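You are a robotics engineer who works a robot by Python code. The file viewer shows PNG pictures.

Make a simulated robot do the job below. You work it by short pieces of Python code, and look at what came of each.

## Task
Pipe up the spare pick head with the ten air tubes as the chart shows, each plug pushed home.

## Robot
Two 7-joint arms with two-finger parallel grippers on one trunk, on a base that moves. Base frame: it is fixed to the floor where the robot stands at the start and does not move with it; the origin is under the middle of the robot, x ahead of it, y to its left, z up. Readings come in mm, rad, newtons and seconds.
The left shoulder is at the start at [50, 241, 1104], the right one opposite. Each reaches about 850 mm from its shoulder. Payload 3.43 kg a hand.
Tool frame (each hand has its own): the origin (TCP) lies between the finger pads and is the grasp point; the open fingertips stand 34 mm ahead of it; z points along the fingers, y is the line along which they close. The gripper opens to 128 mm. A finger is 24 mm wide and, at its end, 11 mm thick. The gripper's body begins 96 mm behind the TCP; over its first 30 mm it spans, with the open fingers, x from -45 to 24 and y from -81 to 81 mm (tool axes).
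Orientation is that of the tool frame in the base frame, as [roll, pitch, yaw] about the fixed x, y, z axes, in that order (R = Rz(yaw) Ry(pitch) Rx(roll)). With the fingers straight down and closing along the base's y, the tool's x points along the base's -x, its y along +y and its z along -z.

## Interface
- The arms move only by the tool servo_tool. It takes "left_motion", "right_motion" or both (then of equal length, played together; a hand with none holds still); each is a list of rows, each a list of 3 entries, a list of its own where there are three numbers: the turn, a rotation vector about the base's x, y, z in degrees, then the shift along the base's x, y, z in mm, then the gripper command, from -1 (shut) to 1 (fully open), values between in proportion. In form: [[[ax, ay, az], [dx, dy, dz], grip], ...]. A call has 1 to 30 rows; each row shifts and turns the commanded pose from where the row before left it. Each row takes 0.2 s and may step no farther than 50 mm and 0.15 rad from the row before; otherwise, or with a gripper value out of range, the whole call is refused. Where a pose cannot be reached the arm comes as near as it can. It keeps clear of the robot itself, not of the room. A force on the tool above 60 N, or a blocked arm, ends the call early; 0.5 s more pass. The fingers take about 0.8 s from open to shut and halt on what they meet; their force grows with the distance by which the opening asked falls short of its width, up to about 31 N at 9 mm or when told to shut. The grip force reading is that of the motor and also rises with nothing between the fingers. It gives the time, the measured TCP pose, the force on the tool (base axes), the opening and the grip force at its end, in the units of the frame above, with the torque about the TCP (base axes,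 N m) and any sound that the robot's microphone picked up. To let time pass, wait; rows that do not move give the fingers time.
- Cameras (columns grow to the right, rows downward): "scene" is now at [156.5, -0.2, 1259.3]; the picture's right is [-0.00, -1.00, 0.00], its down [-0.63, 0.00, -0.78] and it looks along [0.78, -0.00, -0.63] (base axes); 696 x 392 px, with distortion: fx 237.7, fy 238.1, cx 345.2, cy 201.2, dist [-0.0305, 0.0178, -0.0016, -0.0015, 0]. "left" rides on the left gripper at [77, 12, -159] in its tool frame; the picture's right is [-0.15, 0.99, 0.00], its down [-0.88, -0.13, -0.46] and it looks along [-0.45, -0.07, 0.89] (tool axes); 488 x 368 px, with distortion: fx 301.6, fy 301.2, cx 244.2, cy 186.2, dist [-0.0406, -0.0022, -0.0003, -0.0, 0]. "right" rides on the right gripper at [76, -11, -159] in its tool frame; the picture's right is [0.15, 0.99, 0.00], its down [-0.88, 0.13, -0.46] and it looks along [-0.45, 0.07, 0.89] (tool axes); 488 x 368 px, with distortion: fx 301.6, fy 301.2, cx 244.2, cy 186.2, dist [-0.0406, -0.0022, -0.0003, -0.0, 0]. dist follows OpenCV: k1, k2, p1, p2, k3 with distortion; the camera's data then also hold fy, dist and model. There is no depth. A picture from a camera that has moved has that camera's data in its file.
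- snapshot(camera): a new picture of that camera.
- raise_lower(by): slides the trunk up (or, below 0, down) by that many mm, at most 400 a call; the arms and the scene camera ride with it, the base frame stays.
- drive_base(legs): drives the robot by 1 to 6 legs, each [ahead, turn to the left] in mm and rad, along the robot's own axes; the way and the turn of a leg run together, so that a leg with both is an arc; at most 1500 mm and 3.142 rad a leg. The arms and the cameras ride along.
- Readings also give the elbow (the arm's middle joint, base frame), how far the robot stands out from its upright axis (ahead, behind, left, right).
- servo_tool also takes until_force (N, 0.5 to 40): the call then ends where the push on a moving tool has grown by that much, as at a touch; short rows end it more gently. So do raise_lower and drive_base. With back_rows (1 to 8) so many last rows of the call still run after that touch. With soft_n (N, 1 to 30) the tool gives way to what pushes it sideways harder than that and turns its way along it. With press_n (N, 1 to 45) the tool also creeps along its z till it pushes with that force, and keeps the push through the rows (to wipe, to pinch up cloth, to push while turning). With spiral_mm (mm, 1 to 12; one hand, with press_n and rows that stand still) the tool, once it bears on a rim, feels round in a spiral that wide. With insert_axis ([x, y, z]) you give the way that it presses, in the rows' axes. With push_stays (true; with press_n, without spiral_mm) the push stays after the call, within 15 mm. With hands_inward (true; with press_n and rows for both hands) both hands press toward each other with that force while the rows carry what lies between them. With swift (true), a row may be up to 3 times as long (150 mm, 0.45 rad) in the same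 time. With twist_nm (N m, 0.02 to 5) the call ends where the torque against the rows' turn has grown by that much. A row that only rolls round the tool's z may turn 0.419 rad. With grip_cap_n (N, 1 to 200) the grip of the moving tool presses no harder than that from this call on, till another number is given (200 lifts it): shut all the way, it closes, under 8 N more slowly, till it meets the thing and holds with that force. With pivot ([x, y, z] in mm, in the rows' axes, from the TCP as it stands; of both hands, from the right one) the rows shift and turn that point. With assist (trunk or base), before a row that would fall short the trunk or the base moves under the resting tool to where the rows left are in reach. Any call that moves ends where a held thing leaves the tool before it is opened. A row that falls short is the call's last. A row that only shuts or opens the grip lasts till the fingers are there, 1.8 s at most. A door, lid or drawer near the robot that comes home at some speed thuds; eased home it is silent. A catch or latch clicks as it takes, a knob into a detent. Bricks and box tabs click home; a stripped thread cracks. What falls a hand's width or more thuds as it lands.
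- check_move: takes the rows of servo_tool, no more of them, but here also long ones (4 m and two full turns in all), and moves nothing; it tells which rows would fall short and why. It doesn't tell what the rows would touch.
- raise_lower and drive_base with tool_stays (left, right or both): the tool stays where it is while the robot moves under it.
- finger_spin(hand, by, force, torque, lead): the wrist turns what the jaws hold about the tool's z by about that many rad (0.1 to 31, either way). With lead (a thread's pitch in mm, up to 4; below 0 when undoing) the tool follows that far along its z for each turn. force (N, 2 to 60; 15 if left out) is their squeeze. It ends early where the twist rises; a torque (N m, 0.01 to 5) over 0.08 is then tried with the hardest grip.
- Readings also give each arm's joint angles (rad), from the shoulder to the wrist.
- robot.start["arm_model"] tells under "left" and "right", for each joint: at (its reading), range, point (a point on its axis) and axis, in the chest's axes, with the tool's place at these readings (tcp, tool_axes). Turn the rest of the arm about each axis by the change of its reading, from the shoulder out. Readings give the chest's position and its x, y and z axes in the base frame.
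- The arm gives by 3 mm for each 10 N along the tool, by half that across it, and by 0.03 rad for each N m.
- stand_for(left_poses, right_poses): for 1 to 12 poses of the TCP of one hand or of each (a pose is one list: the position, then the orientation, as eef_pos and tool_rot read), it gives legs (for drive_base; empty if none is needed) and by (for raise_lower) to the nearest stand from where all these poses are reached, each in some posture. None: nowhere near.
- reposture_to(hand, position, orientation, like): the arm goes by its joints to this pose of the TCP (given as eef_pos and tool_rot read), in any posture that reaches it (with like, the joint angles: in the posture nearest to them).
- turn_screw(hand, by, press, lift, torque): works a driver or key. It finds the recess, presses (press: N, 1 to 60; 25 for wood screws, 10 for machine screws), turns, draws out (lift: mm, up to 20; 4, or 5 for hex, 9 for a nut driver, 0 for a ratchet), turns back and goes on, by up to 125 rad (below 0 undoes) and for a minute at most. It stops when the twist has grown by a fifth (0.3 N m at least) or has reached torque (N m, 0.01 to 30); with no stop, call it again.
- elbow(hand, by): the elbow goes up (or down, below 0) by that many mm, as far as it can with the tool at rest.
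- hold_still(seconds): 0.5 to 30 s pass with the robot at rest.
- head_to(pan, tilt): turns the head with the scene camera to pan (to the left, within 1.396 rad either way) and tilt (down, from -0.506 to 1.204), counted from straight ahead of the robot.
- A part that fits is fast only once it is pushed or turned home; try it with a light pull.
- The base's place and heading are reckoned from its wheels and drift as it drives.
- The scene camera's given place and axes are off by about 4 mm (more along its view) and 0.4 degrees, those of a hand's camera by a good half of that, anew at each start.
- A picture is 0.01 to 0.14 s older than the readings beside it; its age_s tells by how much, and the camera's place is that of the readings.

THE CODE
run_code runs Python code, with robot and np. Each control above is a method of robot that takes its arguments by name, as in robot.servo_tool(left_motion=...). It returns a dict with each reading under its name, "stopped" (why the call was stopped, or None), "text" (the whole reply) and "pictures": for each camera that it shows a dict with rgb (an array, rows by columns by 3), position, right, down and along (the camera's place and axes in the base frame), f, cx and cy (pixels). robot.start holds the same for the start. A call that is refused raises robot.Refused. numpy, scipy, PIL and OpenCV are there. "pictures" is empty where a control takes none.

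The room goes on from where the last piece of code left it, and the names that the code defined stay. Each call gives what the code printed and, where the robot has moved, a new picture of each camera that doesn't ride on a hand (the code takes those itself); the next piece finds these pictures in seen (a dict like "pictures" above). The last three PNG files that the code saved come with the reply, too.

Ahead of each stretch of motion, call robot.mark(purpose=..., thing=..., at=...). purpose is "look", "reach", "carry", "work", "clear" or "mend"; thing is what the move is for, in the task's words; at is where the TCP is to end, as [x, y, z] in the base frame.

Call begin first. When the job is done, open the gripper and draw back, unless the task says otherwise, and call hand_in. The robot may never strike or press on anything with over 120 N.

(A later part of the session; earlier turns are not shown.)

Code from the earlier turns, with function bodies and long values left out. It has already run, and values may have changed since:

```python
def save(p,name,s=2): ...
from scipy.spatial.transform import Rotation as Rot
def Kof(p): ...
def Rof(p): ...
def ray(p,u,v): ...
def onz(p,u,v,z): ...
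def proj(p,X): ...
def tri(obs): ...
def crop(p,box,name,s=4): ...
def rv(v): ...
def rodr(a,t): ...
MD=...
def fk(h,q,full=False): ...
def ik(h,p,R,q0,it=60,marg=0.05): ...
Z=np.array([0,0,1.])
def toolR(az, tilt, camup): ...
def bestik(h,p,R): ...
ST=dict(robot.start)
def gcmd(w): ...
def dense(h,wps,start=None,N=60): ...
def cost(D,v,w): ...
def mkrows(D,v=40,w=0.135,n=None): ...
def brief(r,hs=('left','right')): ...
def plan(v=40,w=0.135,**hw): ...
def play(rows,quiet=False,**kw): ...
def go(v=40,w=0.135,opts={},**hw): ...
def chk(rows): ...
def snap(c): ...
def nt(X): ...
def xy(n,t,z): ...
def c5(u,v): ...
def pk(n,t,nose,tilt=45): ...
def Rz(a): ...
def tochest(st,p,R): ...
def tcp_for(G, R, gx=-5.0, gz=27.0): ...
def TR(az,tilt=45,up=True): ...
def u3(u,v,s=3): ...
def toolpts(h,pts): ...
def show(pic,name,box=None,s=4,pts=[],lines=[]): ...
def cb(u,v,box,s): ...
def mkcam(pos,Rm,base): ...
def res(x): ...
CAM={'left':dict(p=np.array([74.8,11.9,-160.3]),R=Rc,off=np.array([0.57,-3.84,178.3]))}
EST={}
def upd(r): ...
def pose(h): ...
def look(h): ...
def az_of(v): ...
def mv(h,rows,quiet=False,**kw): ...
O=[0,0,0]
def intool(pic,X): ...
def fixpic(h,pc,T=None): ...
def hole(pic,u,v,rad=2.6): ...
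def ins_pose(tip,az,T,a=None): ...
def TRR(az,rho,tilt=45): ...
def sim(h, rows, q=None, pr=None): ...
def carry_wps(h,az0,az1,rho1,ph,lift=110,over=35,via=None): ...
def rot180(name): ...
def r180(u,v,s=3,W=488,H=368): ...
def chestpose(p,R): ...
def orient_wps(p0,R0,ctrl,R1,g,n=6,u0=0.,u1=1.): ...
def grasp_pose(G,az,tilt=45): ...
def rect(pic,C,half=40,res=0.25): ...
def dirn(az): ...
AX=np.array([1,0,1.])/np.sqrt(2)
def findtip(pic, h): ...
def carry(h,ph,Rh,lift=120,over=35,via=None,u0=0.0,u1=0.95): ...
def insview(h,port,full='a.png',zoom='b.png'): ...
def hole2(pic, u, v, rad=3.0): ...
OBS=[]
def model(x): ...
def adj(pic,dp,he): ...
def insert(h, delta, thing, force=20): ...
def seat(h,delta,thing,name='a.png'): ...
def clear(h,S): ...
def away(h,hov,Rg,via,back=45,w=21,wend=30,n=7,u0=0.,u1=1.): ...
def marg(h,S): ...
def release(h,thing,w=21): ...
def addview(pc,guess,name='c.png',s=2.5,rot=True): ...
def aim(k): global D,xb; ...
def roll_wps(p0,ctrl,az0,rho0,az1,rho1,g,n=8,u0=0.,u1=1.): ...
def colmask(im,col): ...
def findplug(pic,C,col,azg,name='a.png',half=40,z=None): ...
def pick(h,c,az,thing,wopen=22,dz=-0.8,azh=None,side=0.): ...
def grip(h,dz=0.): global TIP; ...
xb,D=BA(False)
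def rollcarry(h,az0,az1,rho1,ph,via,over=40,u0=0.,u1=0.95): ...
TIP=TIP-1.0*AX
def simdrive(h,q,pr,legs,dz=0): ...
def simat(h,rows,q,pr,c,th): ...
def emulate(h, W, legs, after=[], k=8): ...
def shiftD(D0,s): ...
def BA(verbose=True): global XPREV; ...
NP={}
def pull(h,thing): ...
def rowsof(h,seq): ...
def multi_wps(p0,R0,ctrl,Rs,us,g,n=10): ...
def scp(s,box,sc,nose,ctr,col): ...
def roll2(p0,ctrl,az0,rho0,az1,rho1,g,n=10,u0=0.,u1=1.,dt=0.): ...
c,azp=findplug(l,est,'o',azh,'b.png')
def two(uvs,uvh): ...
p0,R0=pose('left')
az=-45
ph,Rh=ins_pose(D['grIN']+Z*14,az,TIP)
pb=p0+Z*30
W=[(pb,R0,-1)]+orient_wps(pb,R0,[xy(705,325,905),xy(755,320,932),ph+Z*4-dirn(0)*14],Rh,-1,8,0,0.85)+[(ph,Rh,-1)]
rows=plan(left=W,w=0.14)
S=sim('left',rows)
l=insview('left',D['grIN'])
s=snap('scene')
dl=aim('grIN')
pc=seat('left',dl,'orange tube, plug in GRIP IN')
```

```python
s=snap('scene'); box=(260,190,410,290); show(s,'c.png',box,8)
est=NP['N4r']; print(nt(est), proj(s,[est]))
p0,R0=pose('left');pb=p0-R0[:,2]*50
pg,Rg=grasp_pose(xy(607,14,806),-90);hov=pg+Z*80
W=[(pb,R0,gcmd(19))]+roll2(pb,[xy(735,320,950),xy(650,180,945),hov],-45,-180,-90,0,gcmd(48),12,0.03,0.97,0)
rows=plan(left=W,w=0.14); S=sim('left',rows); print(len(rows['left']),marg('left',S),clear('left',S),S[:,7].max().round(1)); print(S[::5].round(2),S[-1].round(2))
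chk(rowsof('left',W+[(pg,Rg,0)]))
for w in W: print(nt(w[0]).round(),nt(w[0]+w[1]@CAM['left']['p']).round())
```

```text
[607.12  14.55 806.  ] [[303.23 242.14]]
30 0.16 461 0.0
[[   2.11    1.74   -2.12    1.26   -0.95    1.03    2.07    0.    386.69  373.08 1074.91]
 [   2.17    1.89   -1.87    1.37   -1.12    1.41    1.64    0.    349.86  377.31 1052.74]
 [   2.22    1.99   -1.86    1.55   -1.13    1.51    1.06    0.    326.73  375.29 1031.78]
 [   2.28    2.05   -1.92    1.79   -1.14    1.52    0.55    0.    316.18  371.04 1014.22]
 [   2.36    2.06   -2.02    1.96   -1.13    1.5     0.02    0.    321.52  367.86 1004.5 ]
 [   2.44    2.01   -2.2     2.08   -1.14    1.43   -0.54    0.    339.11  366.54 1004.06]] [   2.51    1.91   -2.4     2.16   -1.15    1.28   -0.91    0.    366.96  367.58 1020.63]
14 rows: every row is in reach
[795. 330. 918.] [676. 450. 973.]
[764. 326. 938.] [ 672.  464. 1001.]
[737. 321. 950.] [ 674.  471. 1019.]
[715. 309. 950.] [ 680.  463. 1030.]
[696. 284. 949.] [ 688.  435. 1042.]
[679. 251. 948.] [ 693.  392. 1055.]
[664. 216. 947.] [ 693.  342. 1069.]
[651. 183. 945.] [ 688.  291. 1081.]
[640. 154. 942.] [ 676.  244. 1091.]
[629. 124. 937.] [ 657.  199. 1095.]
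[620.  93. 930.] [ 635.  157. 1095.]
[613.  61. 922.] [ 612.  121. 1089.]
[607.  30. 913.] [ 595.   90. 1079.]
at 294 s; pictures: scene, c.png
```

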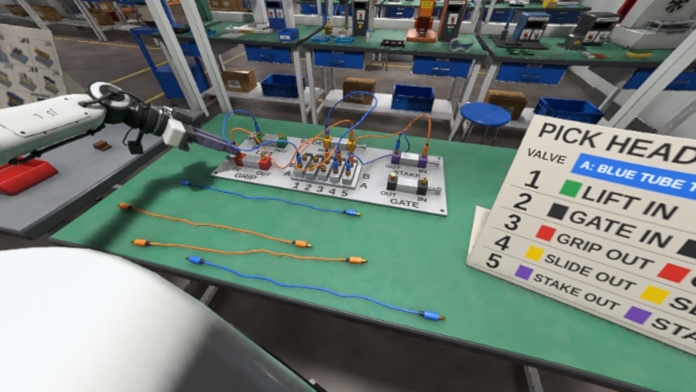

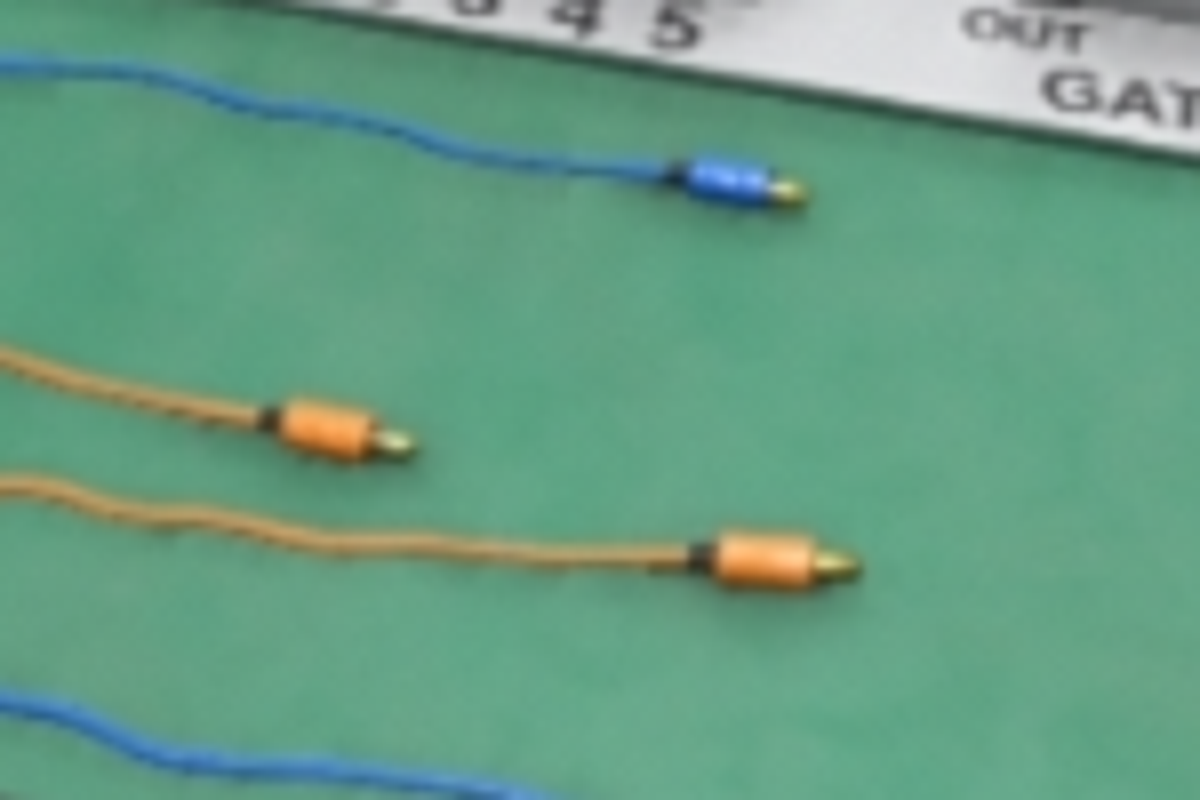

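```python
est=xy(607,14,806)
release('left','orange tube at GRIP IN',19)
rows=plan(left=W,w=0.14); assert 'every row' in chk(rows)['text']
robot.mark(purpose='reach',thing='orange tube (valve 2 B), first plug',at=[float(x) for x in hov])
r=play(rows)
l=look('left'); show(l,'a.png',None,2); c,azp=findplug(l,est,'o',-90,'b.png')
s=snap('scene'); show(s,'c.png',(120,60,460,290),4)
```

```text
30 rows: every row is in reach
t 302.0 stopped None
left pos [604.4, -35.7, 912.4] F [0.3, -0.8, -1.2] w 47.5 gf 0.0 q [2.28, 1.84, -2.24, 2.17, -1.09, 1.2, -0.94]
left joints allow a turn about the tool's z of: [2.094, -4.014]
plug [607.78  12.84 806.  ] az -91.1 (collar -89.6) size 27.3 x 13.5
at 302 s; pictures: scene, a.png, b.png, c.png
```

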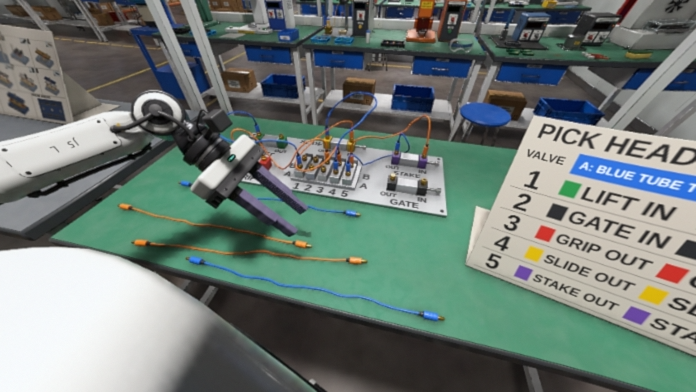

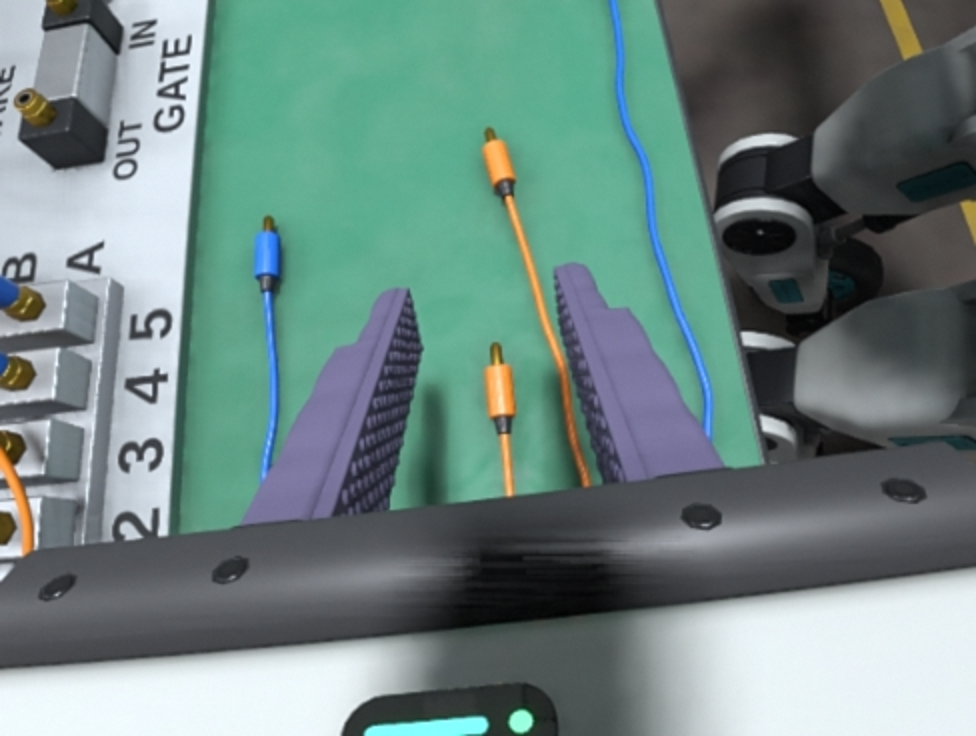

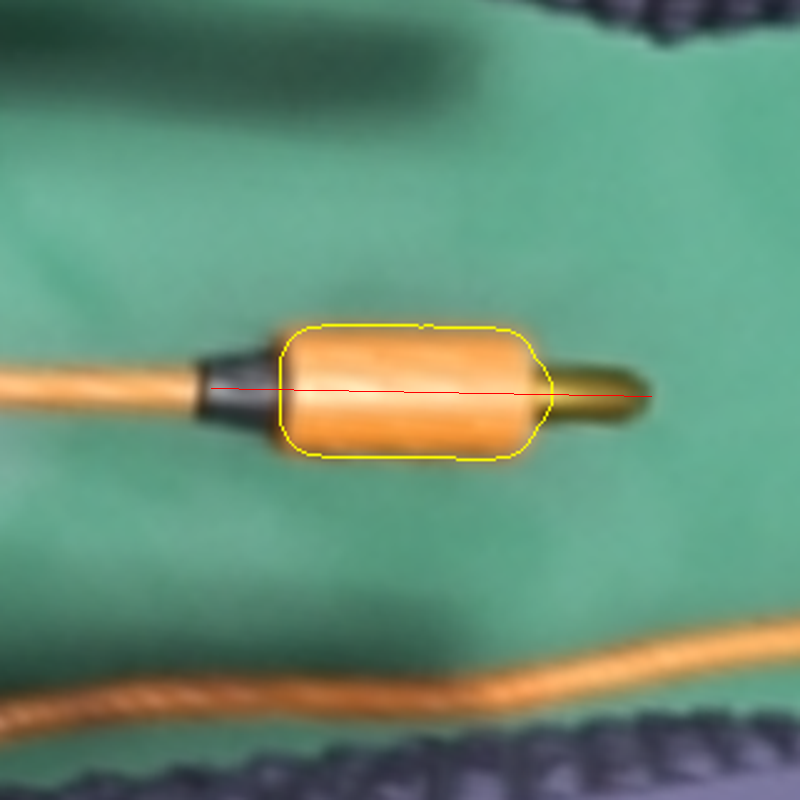

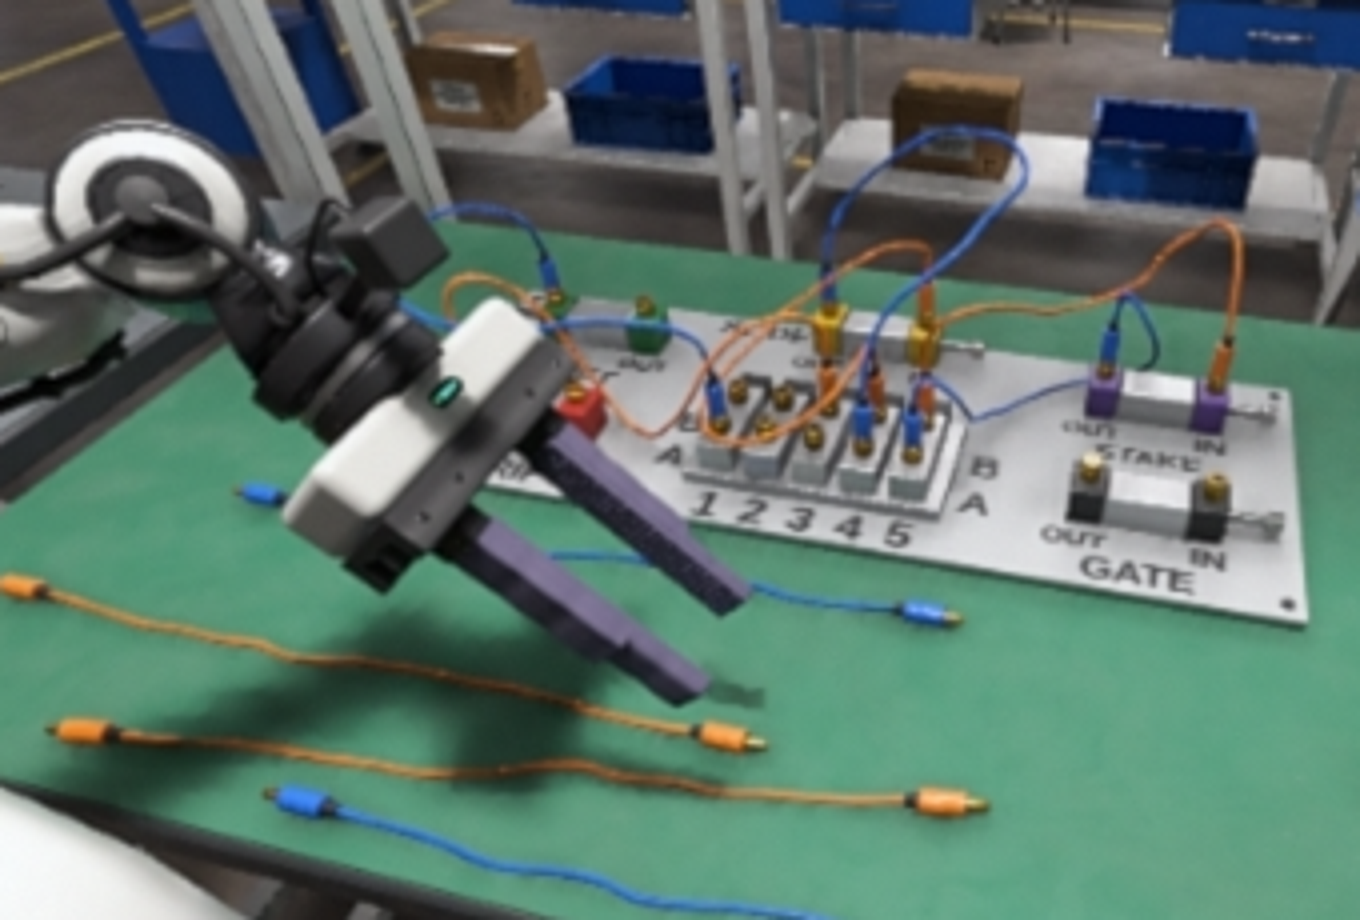

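```python
def tri_curve(pa,uva,pb_,uvb):
    uvb=np.array(uvb,float);ss=np.linspace(0,len(uvb)-1,200);B=np.c_[np.interp(ss,range(len(uvb)),uvb[:,0]),np.interp(ss,range(len(uvb)),uvb[:,1])]
    RB=[ray(pb_,*b) for b in B]
    for a in uva:
        o,d=ray(pa,*a);res=[]
        for o2,d2 in RB:
            A=np.c_[d,-d2];t=np.linalg.lstsq(A,o2-o,rcond=None)[0];X1=o+d*t[0];X2=o2+d2*t[1];res.append((np.linalg.norm(X1-X2),(X1+X2)/2))
        e=np.array([x[0] for x in res]);idx=[i for i in range(len(e)) if e[i]<=e[max(0,i-1)] and e[i]<=e[min(len(e)-1,i+1)] and e[i]<6]
        print([ (nt(res[i][1]).round().tolist(),round(e[i],1)) for i in idx])
SB=(120,60,460,290)
hp=OBS[-1][0]
print('B4 front leg');tri_curve(s,[cb(*a,SB,4) for a in [(868,350),(850,375),(825,405),(790,428),(750,442),(720,440),(703,420),(705,385),(720,365),(760,325)]],hp,[r180(*a,2.5) for a in [(935,293),(965,310),(990,340),(1003,390),(995,425),(960,455),(920,464),(870,458),(820,440),(790,410),(762,372)]])
print('B3 tube');tri_curve(s,[cb(*a,SB,4) for a in [(826,355),(818,330),(800,317),(775,317),(745,332),(715,360),(690,400),(655,428),(620,415)]],hp,[r180(*a,2.5) for a in [(893,320),(893,300),(897,280),(915,290),(926,340),(925,400),(905,470),(860,515),(800,535),(745,528),(718,497)]])
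pc=pick('left',c,azp,'orange tube (valve 2 B), first plug')
pc=grip('left'); show(pc,'b.png',None,2); print(TIP)
```

```text
B4 front leg
[([842.0, -6.0, 908.0], np.float64(0.4)), ([929.0, 18.0, 849.0], np.float64(0.0))]
[([824.0, 2.0, 899.0], np.float64(0.0)), ([910.0, 27.0, 837.0], np.float64(0.6))]
[([809.0, 15.0, 884.0], np.float64(0.1)), ([883.0, 40.0, 828.0], np.float64(0.6))]
[([799.0, 37.0, 870.0], np.float64(0.4)), ([848.0, 56.0, 830.0], np.float64(0.2))]
[([797.0, 65.0, 855.0], np.float64(0.0)), ([813.0, 72.0, 841.0], np.float64(0.1))]
[([803.0, 89.0, 849.0], np.float64(1.7))]
[([787.0, 91.0, 876.0], np.float64(0.2)), ([819.0, 108.0, 850.0], np.float64(0.3))]
[([793.0, 88.0, 900.0], np.float64(0.2)), ([849.0, 117.0, 857.0], np.float64(0.4))]
[([802.0, 80.0, 910.0], np.float64(0.4)), ([867.0, 111.0, 862.0], np.float64(0.1))]
[([899.0, 90.0, 879.0], np.float64(0.3))]
B3 tube
[([842.0, 23.0, 899.0], np.float64(0.2))]
[([854.0, 31.0, 910.0], np.float64(0.1)), ([845.0, 28.0, 916.0], np.float64(0.1))]
[([849.0, 41.0, 921.0], np.float64(0.1)), ([848.0, 41.0, 922.0], np.float64(0.0))]
[([844.0, 57.0, 922.0], np.float64(0.0)), ([842.0, 56.0, 923.0], np.float64(0.1))]
[([839.0, 76.0, 912.0], np.float64(0.1)), ([829.0, 72.0, 918.0], np.float64(0.1))]
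[([819.0, 91.0, 900.0], np.float64(0.3))]
[([815.0, 113.0, 869.0], np.float64(0.5)), ([875.0, 144.0, 821.0], np.float64(0.2))]
[]
[([818.0, 169.0, 848.0], np.float64(4.2))]
t 303.8 stopped None
left pos [607.0, -34.8, 832.6] F [0.5, 0.0, -0.2] w 21.4 gf 0.1 q [1.91, 1.75, -2.23, 2.09, -1.03, 0.91, -1.23]
left joints allow a turn about the tool's z of: [1.745, -4.189]
tcp [607.92  33.39 833.09] aim [608.16  33.19 832.  ]
t 304.6 stopped None
left pos [607.2, -34.9, 832.6] F [0.5, -0.5, -0.4] w 11.2 gf 31.0 q [1.91, 1.74, -2.23, 2.08, -1.02, 0.91, -1.24]
left joints allow a turn about the tool's z of: [1.745, -4.189]
tcp [607.39  32.61 832.47]
tip in tool [12.13  0.55 50.03] along 28.4
[12.7   0.15 50.6 ]
at 305 s; pictures: scene, b.png
```

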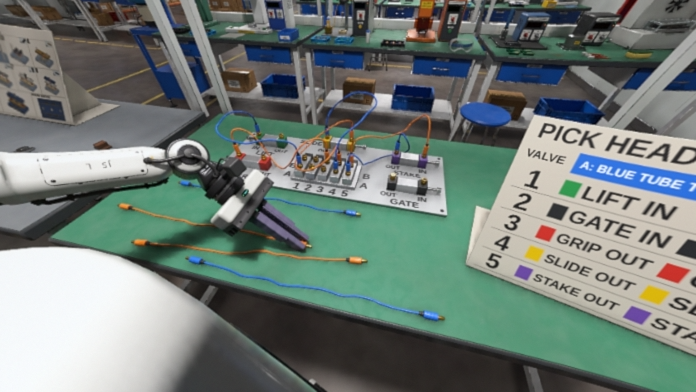

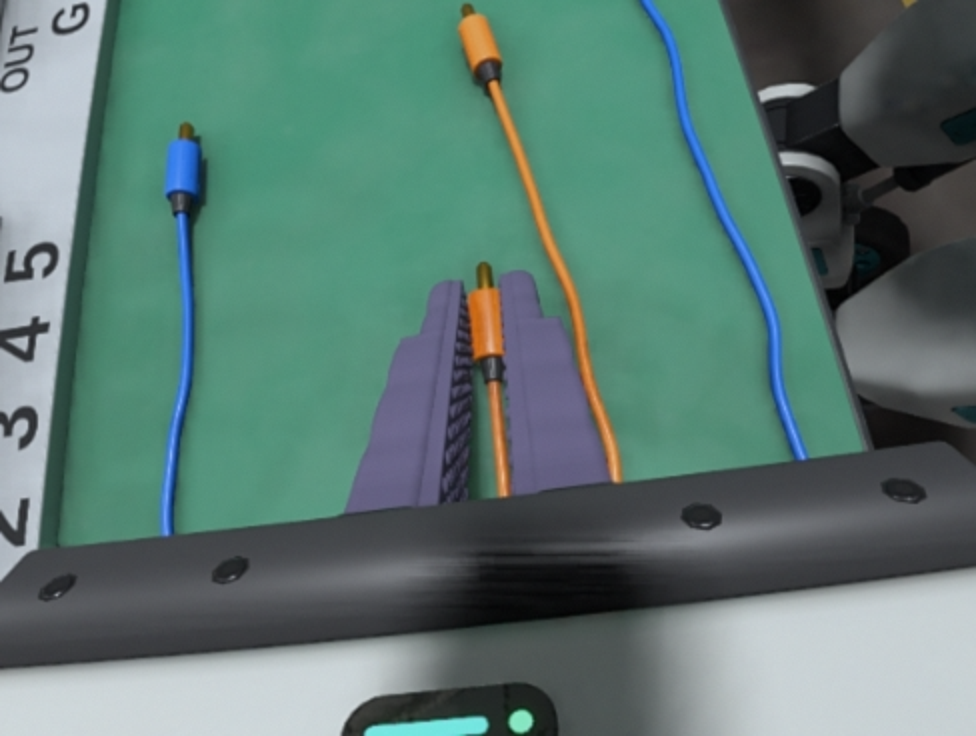

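```python
k='B2'
ph,Rh=ins_pose(D[k]+Z*13,0,TIP)
p0,R0=pose('left');pb=p0+Z*30
W=[(pb,R0,-1)]+roll_wps(pb,[xy(640,42,915),xy(715,55,948),ph+Z*12-dirn(0)*35],azp,0,0,180,-1,9,0,0.85)+[(ph,Rh,-1)]
for w in W: print(nt(w[0]).round(),nt(w[0]+w[1]@TIP).round(),nt(w[0]+w[1]@CAM['left']['p']).round())
rows=plan(left=W,w=0.14); S=sim('left',rows); print(len(rows['left']),marg('left',S),clear('left',S),S[:,7].max().round(1)); print(S[::4].round(2),S[-1].round(2))
assert 'every row' in chk(rows)['text'] and S[:,7].max()<3
robot.mark(purpose='carry',thing='orange tube, plug to valve 2 port B',at=[float(x) for x in ph])
play(rows)
l=insview('left',D[k])
s=snap('scene'); show(s,'c.png',(120,60,460,290),4)
```

```text
[607.  33. 862.] [606. -12. 836.] [ 597.   94. 1029.]
[618.  36. 888.] [622.  -8. 860.] [ 566.   96. 1046.]
[633.  40. 908.] [640.  -2. 878.] [ 543.   93. 1051.]
[650.  44. 923.] [663.   6. 890.] [ 530.   87. 1046.]
[673.  49. 936.] [690.  15. 900.] [ 531.   81. 1038.]
[698.  53. 946.] [719.  27. 906.] [ 543.   77. 1027.]
[723.  56. 948.] [747.  39. 905.] [ 560.   74. 1015.]
[747.  57. 946.] [774.  51. 901.] [ 581.   72. 1006.]
[772.  58. 939.] [799.  58. 895.] [ 606.   70. 1000.]
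[798.  58. 928.] [825.  58. 883.] [632.  70. 989.]
[833.  58. 916.] [860.  58. 871.] [667.  70. 977.]
20 0.1 415 0.0
[[   1.93    1.77   -2.17    2.11   -1.03    0.98   -1.18    0.    374.27  376.29 1075.31]
 [   2.      1.91   -2.03    2.28   -1.28    0.96   -1.34    0.    335.55  379.78 1057.22]
 [   2.02    1.9    -1.95    2.39   -1.63    0.93   -1.47    0.    340.99  379.64 1059.71]
 [   2.      1.72   -1.92    2.41   -2.01    1.03   -1.56    0.    389.85  373.25 1084.04]
 [   1.96    1.44   -1.95    2.32   -2.26    1.24   -1.73    0.    463.52  343.43 1117.55]] [   1.88    1.25   -2.      2.03   -2.31    1.12   -1.81    0.    509.73  310.41 1129.16]
20 rows: every row is in reach
t 309.1 stopped None
left pos [835.7, -34.5, 916.9] F [-0.8, 0.3, 0.3] w 11.7 gf 31.1 q [1.8, 1.26, -1.9, 2.02, -2.31, 1.13, -1.84]
left joints allow a turn about the tool's z of: [1.222, -4.887]
dis [ 1.68 -0.84 -1.02] tip [861.94  58.84 871.6 ] port [859.58  57.82 858.39]
at 309 s; pictures: scene, a.png, b.png, c.png
```

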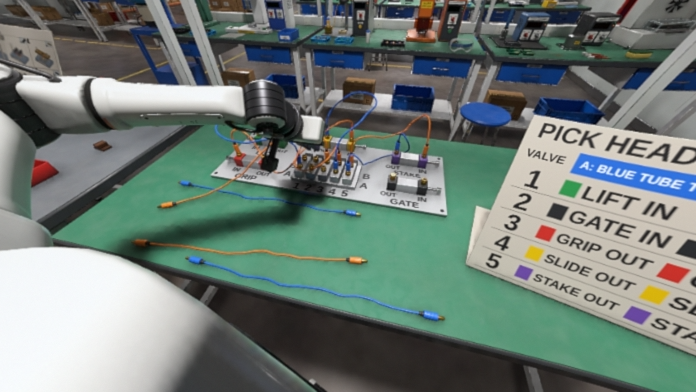

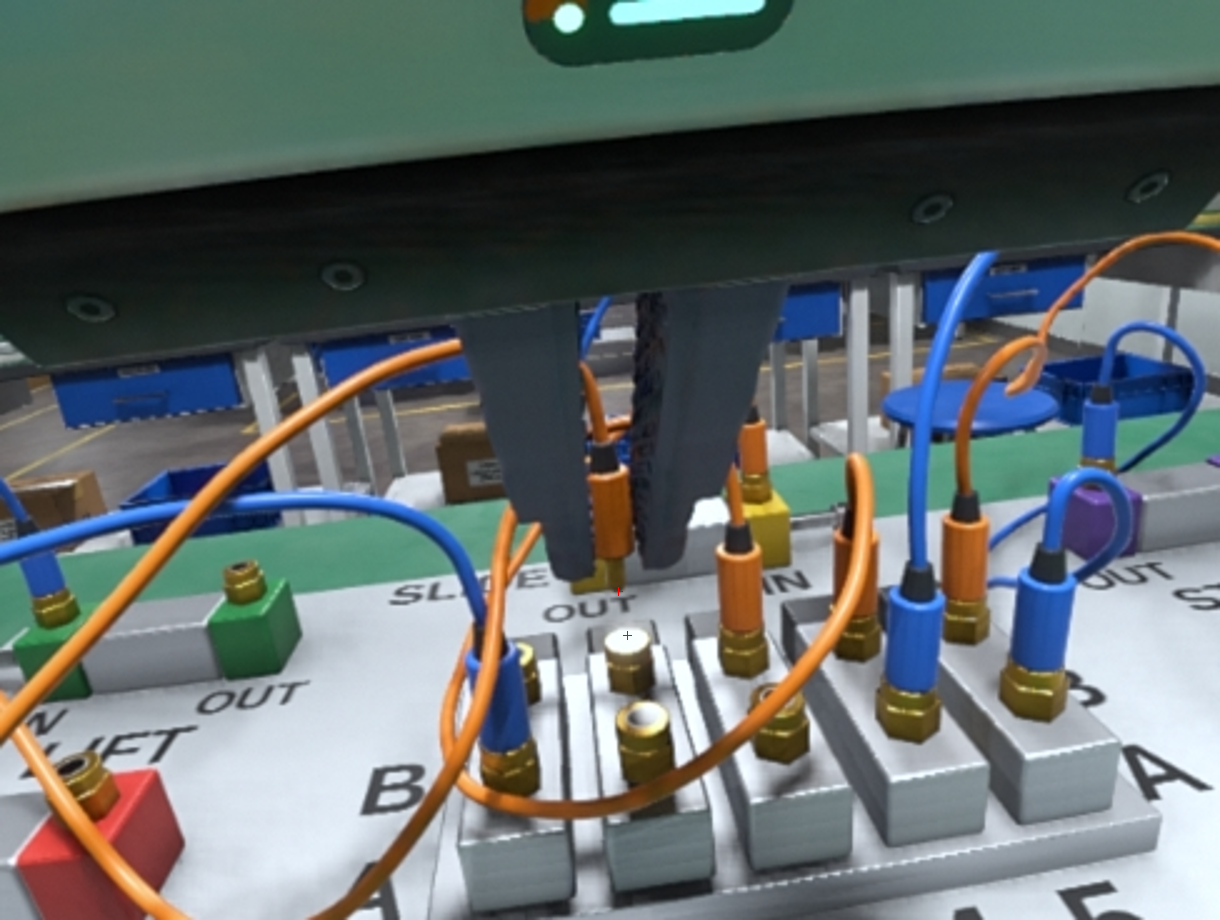

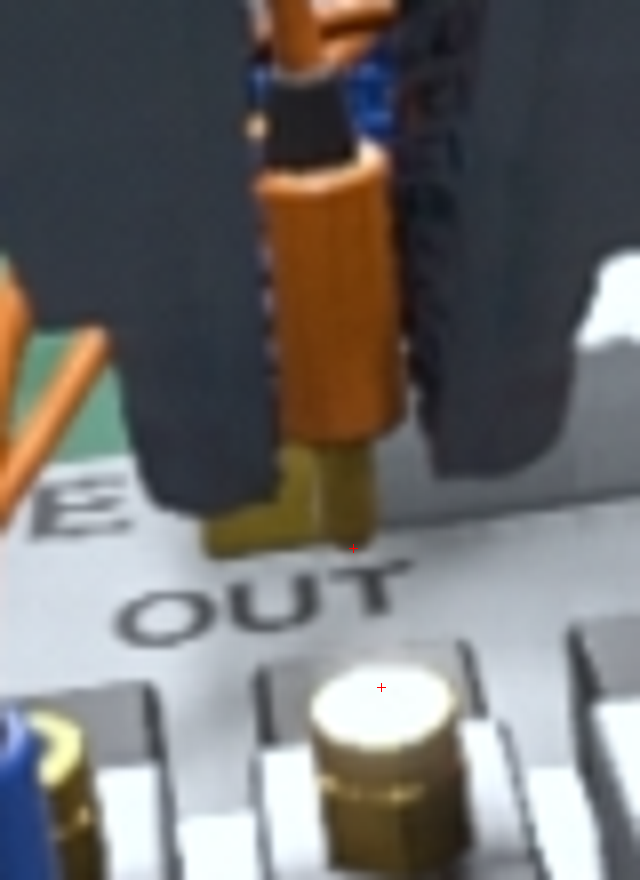

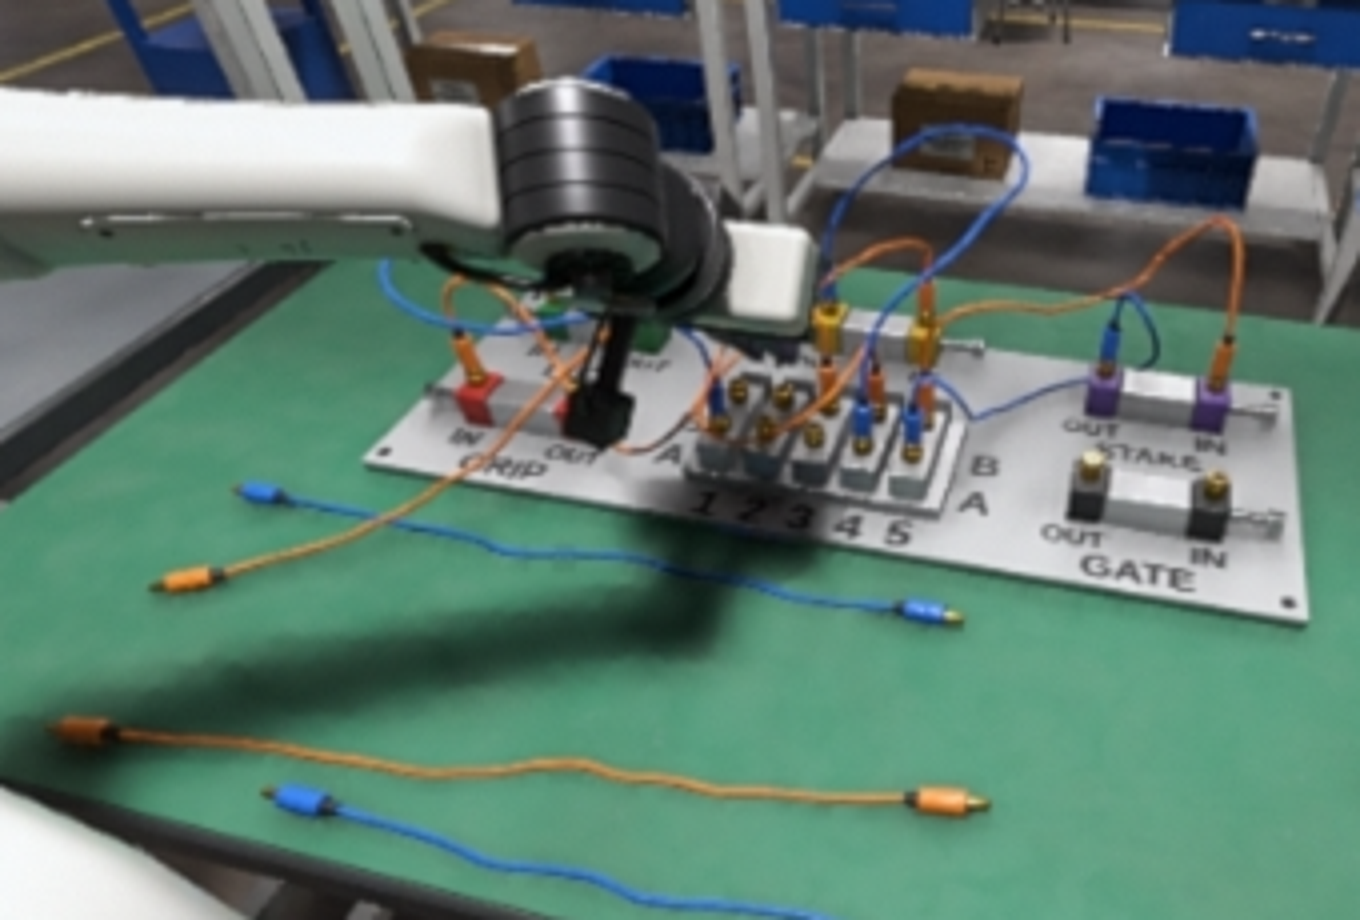

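```python
addview(l,dict(A2=(643,716),liOUT=(240,568),grOUT=(80,765)))
OBS[-1][1]['A2']=np.array(r180(643,717,2.5))
OBS[-1][1]['B2']=np.array(cb(639-383,879-705,(205,90),8)); dl=aim('B2')
assert np.linalg.norm(dl[:2])<7
pc=seat('left',dl,'orange tube, plug in valve 2 port B')
show(pc,'b.png',None,2.5);rot180('b.png')
```

```text
stand shift [ 0.42 -0.88  0.05]
grid [840.46  24.96  -0.02  33.94  36.03 858.37 854.45  80.21] view [0.42 0.13 0.15] [-0.06 -0.01 -0.03] px [0.15 0.1  0.04 0.28] hole - tip [ -3.01  -1.21 -13.55]
F [-0.4, 0.7, 0.4] None
t 317.4 stopped stopped in row 2 (left hand): it sank and bears again, or is held from two sides; the commanded pose is now the measured one
left pos [828.1, -34.6, 885.5] F [-1.3, 1.0, 2.3] w 11.7 gf 30.8 q [1.65, 1.27, -1.93, 2.11, -2.68, 1.12, -1.58]
left joints allow a turn about the tool's z of: [1.571, -4.712] | the left tool went since the first touch: [-4.1, 0.1, -8.5] | stopped in row 2 (left hand): it sank and bears again, or is held from two sides; the commanded pose is now the measured one
tip [862.12  58.59 844.82] tilt [-0.67 -8.84  1.01]
at 317 s; pictures: scene, c.png, a.png, b.png
```

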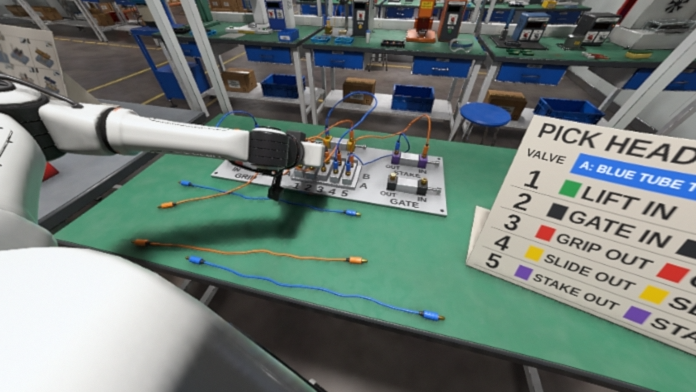

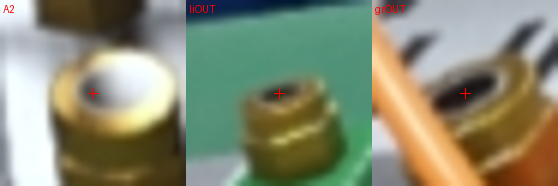

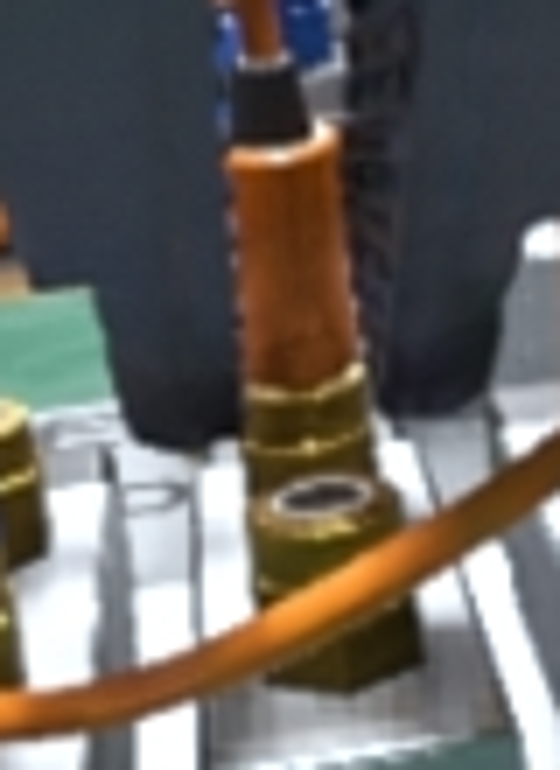

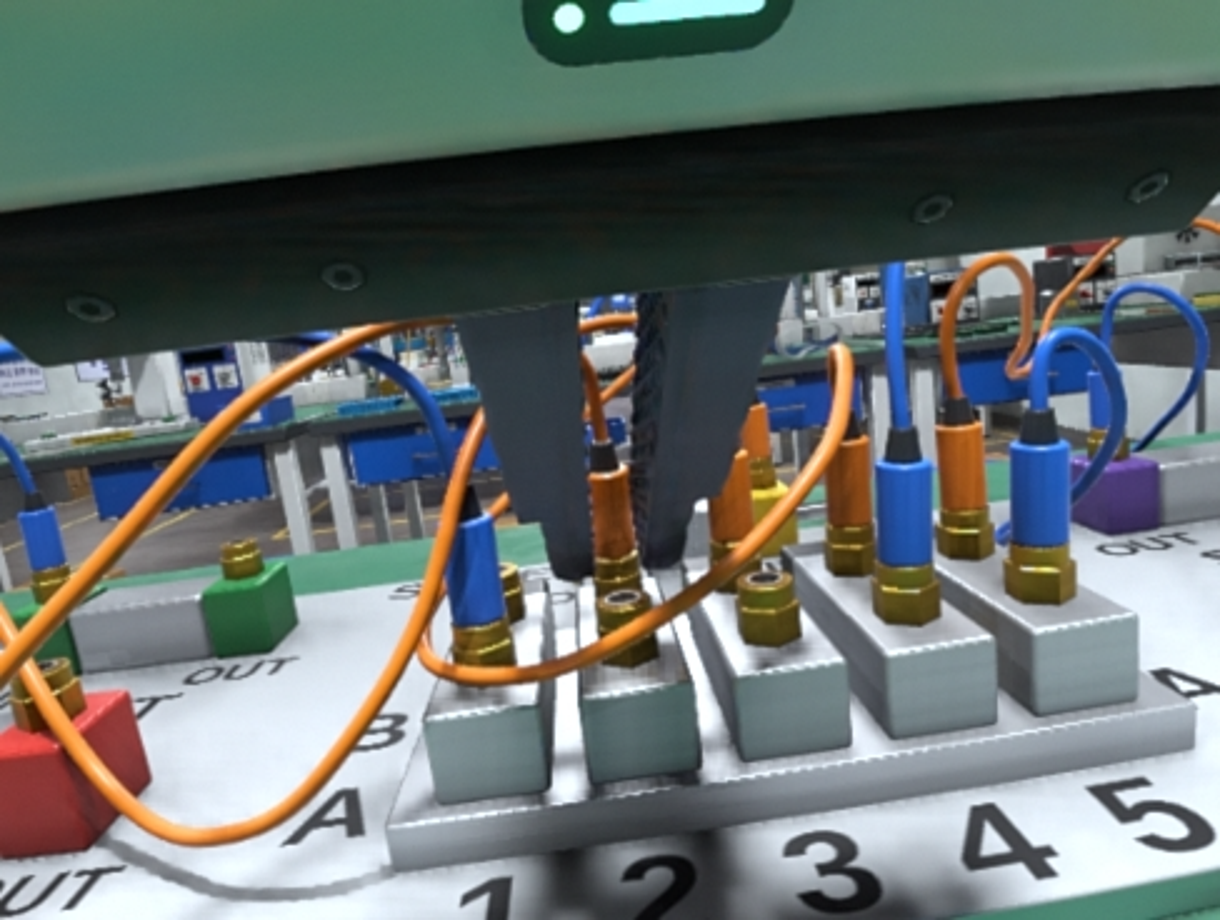

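```python
p0,R0=pose('left')
dR=np.degrees(Rot.from_matrix(Rh@R0.T).as_rotvec()); piv=R0@(TIP-10*AX); print(dR,piv,nt(p0+piv))
robot.mark(purpose='work',thing='push home: orange tube, plug in valve 2 port B',at=[float(x) for x in p0+piv-Rh@(TIP-10*AX)-Z*2])
r=mv('left',[(dR/4,O,-1)]*4,pivot=[float(x) for x in piv],until_force=18)
pc=look('left');print('tip',nt(pc['tool'][0]+pc['tool'][1]@TIP),'tilt',np.degrees(Rot.from_matrix(pc['tool'][1]@Rh.T).as_rotvec()))
if 'snap' not in r['text']:
    r=mv('left',[(O,[0,0,-2.],-1)]*5,until_force=22)
    pc=look('left');print('tip',nt(pc['tool'][0]+pc['tool'][1]@TIP),'tilt',np.degrees(Rot.from_matrix(pc['tool'][1]@Rh.T).as_rotvec()))
show(pc,'a.png',(205,90,285,200),7);rot180('a.png')
```

```text
[ 0.81  8.75 -1.02] [ 31.67  -2.79 -30.25] [860.59  58.55 854.71]
t 318.6 stopped None
left pos [834.9, -36.2, 890.2] F [0.0, 0.1, 0.5] w 11.7 gf 31.5 q [1.72, 1.25, -1.89, 2.02, -2.39, 1.1, -1.79]
left joints allow a turn about the tool's z of: [1.222, -4.887]
tip [861.17  57.92 845.97] tilt [-0.03 -0.06 -0.04]
t 319.9 stopped None
left pos [833.2, -35.6, 887.2] F [-1.9, 2.4, 13.4] w 11.7 gf 30.5 q [1.7, 1.25, -1.89, 2.02, -2.42, 1.09, -1.77]
left joints allow a turn about the tool's z of: [1.396, -4.887] | heard: snap
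tip [860.5   58.17 843.22] tilt [-0.15 -0.84  0.04]
at 320 s; pictures: scene, a.png
```

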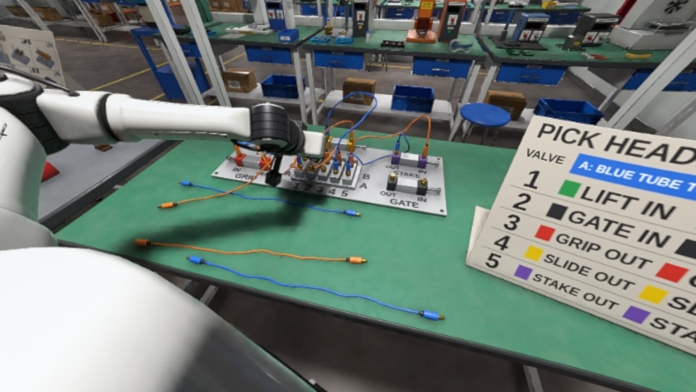

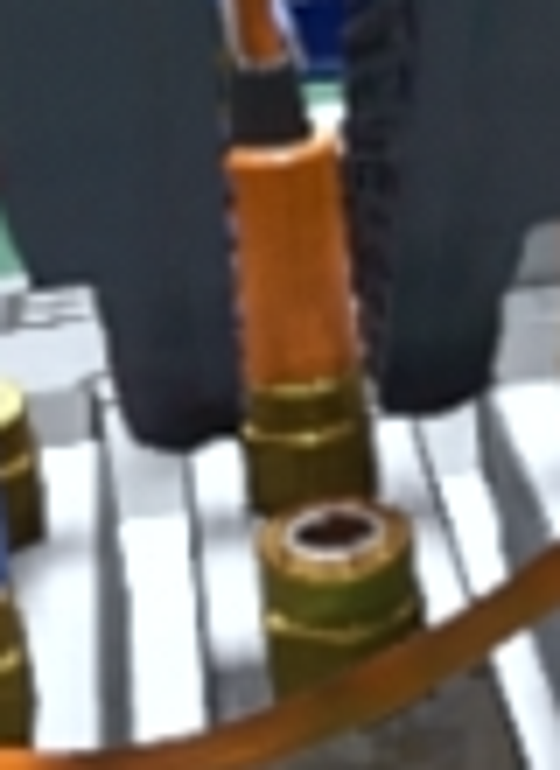

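```python
def pull2(h,thing,f0):
    p0,R0=pose(h);robot.mark(purpose='work',thing='light pull: '+thing,at=[float(x) for x in p0+Z*3])
    n=int(np.ceil((max(f0,0)+7)*0.55/2.2))+1
    r=mv(h,[(O,[0,0,2.2],-1)]*n,until_force=float(max(f0,0)+7),quiet=True);pc=look(h)
    print('pull F',r[h+'_contact_force'],'rose',round(pc['tool'][0][2]-p0[2],1),r['stopped'],[x for x in r['text'].split('\n') if 'heard' in x],'tip',nt(pc['tool'][0]+pc['tool'][1]@TIP));return r,pc
r,pc=pull2('left','orange tube, plug in valve 2 port B',13.4)
show(pc,'a.png',(205,90,285,200),7);rot180('a.png')
s=snap('scene'); box=(110,160,260,260); show(s,'c.png',box,8)
```

```text
pull F [-0.3, -0.9, -10.3] rose 2.9 None [] tip [861.11  58.3  845.39]
at 322 s; pictures: scene, a.png, c.png
```

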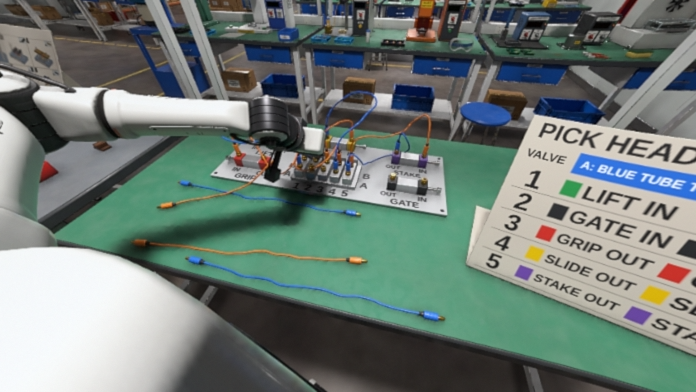

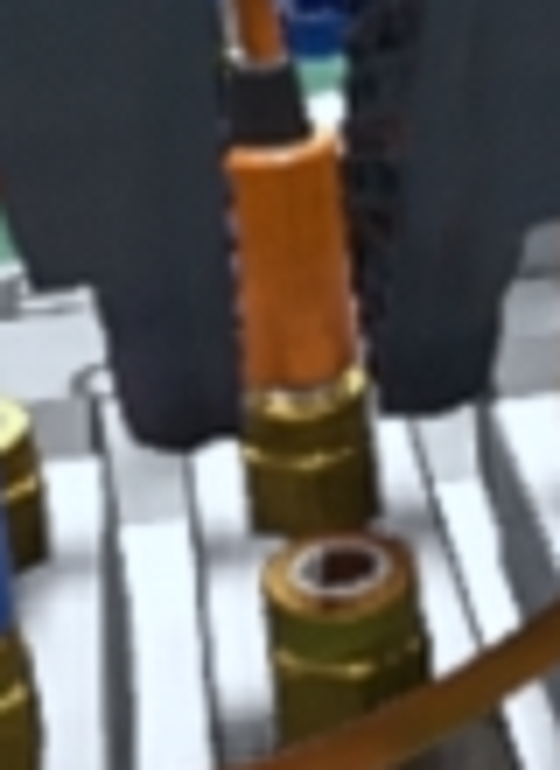

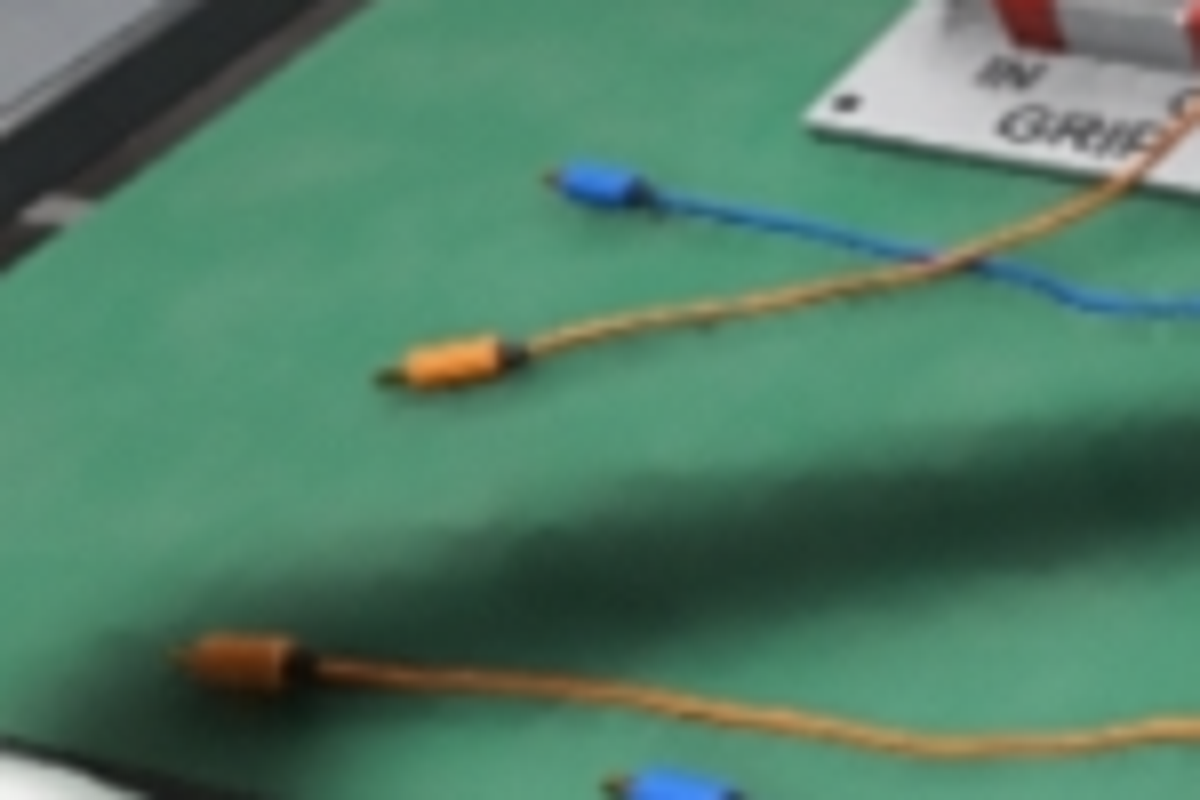

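```python
est,aze=scp(s,box,8,(375,380),(453,362),(530,351))
azh=round(aze)
p0,R0=pose('left');pb=p0-R0[:,2]*40
pg,Rg=grasp_pose(est,azh);hov=pg+Z*80
W=[(pb,R0,gcmd(19))]+roll2(pb,[xy(745,100,1000),xy(690,240,985),hov],0,180,azh,0,gcmd(48),12,0.08,0.97,0)
assert 'every row' in chk(rowsof('left',W+[(pg,Rg,0)]))['text']
robot.mark(purpose='clear',thing='orange tube at valve 2 port B',at=[float(x) for x in pb])
e=EST.get('left');mv('left',[(O,[0,0,-4],gcmd(19))],quiet=True)
pc=look('left');show(pc,'a.png',(205,90,285,200),7);rot180('a.png')
rows=plan(left=W,w=0.14); assert 'every row' in chk(rows)['text']
robot.mark(purpose='reach',thing='orange tube (valve 2 B), second plug',at=[float(x) for x in hov])
r=play(rows)
l=look('left'); c,azp=findplug(l,est,'o',azh,'b.png')
s=snap('scene'); show(s,'c.png',(120,60,460,290),4)
```

```text
plug [641.4 394.9 806. ] az 119.3 len 45.2
14 rows: left hand would fall short: row 10, 11, 12, 13 (row 10: joint 3, 6 at its end (1 is at the shoulder); short by 34.0 mm and 0.436 rad; another posture of the arm reaches the last pose; with assist the robot looks for a place from which the rows are in reach)
Traceback (most recent call last):
  File "code120", line 6, in <module>
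    assert 'every row' in chk(rowsof('left',W+[(pg,Rg,0)]))['text']
           ^^^^^^^^^^^^^^^^^^^^^^^^^^^^^^^^^^^^^^^^^^^^^^^^^^^^^^^^
AssertionError
at 322 s; pictures: scene
```

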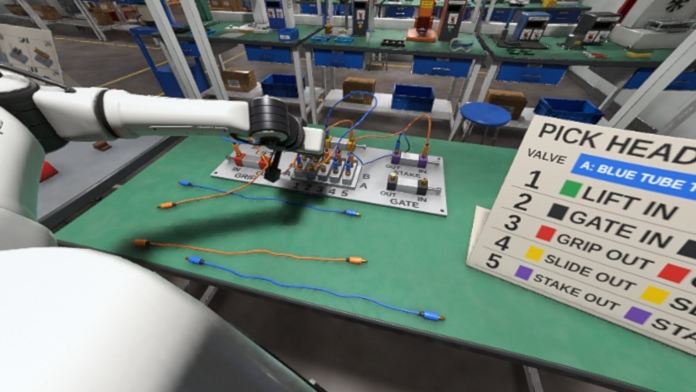

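```python
print(MD['left']['rg'], ST['left_joint angles'], ST['chest position'])
for azh,hz,ctrl in [(119,70,[xy(750,100,985),xy(700,250,950)]),(110,70,[xy(750,100,985),xy(700,250,950)]),(110,60,[xy(750,100,975),xy(700,250,935)]),(119,60,[xy(750,100,975),xy(700,250,935)]),(105,70,[xy(750,100,985),xy(700,250,950)])]:
    pg,Rg=grasp_pose(est,azh);hov=pg+Z*hz
    W=[(pb,R0,gcmd(19))]+roll2(pb,ctrl+[hov],0,180,azh,0,gcmd(48),12,0.08,0.97,0)
    print(azh,hz);chk(rowsof('left',W+[(pg,Rg,0)]))
    rows=plan(left=W,w=0.14); S=sim('left',rows); print(len(rows['left']),S[:,7].max().round(1),S[-1].round(2))
```

```text
[[-1.15  2.97]
 [-0.4   2.57]
 [-2.57  2.57]
 [ 0.03  2.51]
 [-2.86  2.86]
 [-2.01  2.01]
 [-3.    3.  ]] [1.716, 1.255, -1.88, 2.014, -2.363, 1.105, -1.808] [169.9, -157.4, 1101.5]
119 70
14 rows: left hand would fall short: row 13 (row 13: joint 3, 6 at its end (1 is at the shoulder); short by 29.0 mm and 0.244 rad; another posture of the arm reaches the last pose; with assist the robot looks for a place from which the rows are in reach)
38 34.2 [   2.32    1.44   -2.5     1.62   -1.95    2.01    2.47    8.82  456.69  348.41 1124.95]
110 70
14 rows: left hand would fall short: row 12, 13 (row 12: joint 3, 6 at its end (1 is at the shoulder); short by 30.0 mm and 0.401 rad; another posture of the arm reaches the last pose; with assist the robot looks for a place from which the rows are in reach)
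37 40.2 [   1.97    1.54   -2.08    1.76   -2.11    2.01    2.35   27.85  437.32  358.82 1102.26]
110 60
14 rows: left hand would fall short: row 13 (row 13: joint 3, 6 at its end (1 is at the shoulder); short by 6.0 mm and 0.052 rad; another posture of the arm reaches the last pose; with assist the robot looks for a place from which the rows are in reach)
37 28.4 [   1.78    1.54   -1.91    1.75   -2.11    2.01    2.37   15.44  438.13  358.46 1100.26]
119 60
14 rows: every row is in reach
38 30.0 [   2.08    1.46   -2.26    1.62   -1.99    2.01    2.47   12.    456.79  349.08 1114.05]
105 70
14 rows: left hand would fall short: row 12, 13 (row 12: joint 3, 6 at its end (1 is at the shoulder); short by 34.0 mm and 0.436 rad; another posture of the arm reaches the last pose; with assist the robot looks for a place from which the rows are in reach)
36 33.9 [   1.77    1.58   -1.86    1.83   -2.16    2.01    2.29   19.31  426.54  363.34 1098.43]
at 322 s; pictures: scene
```

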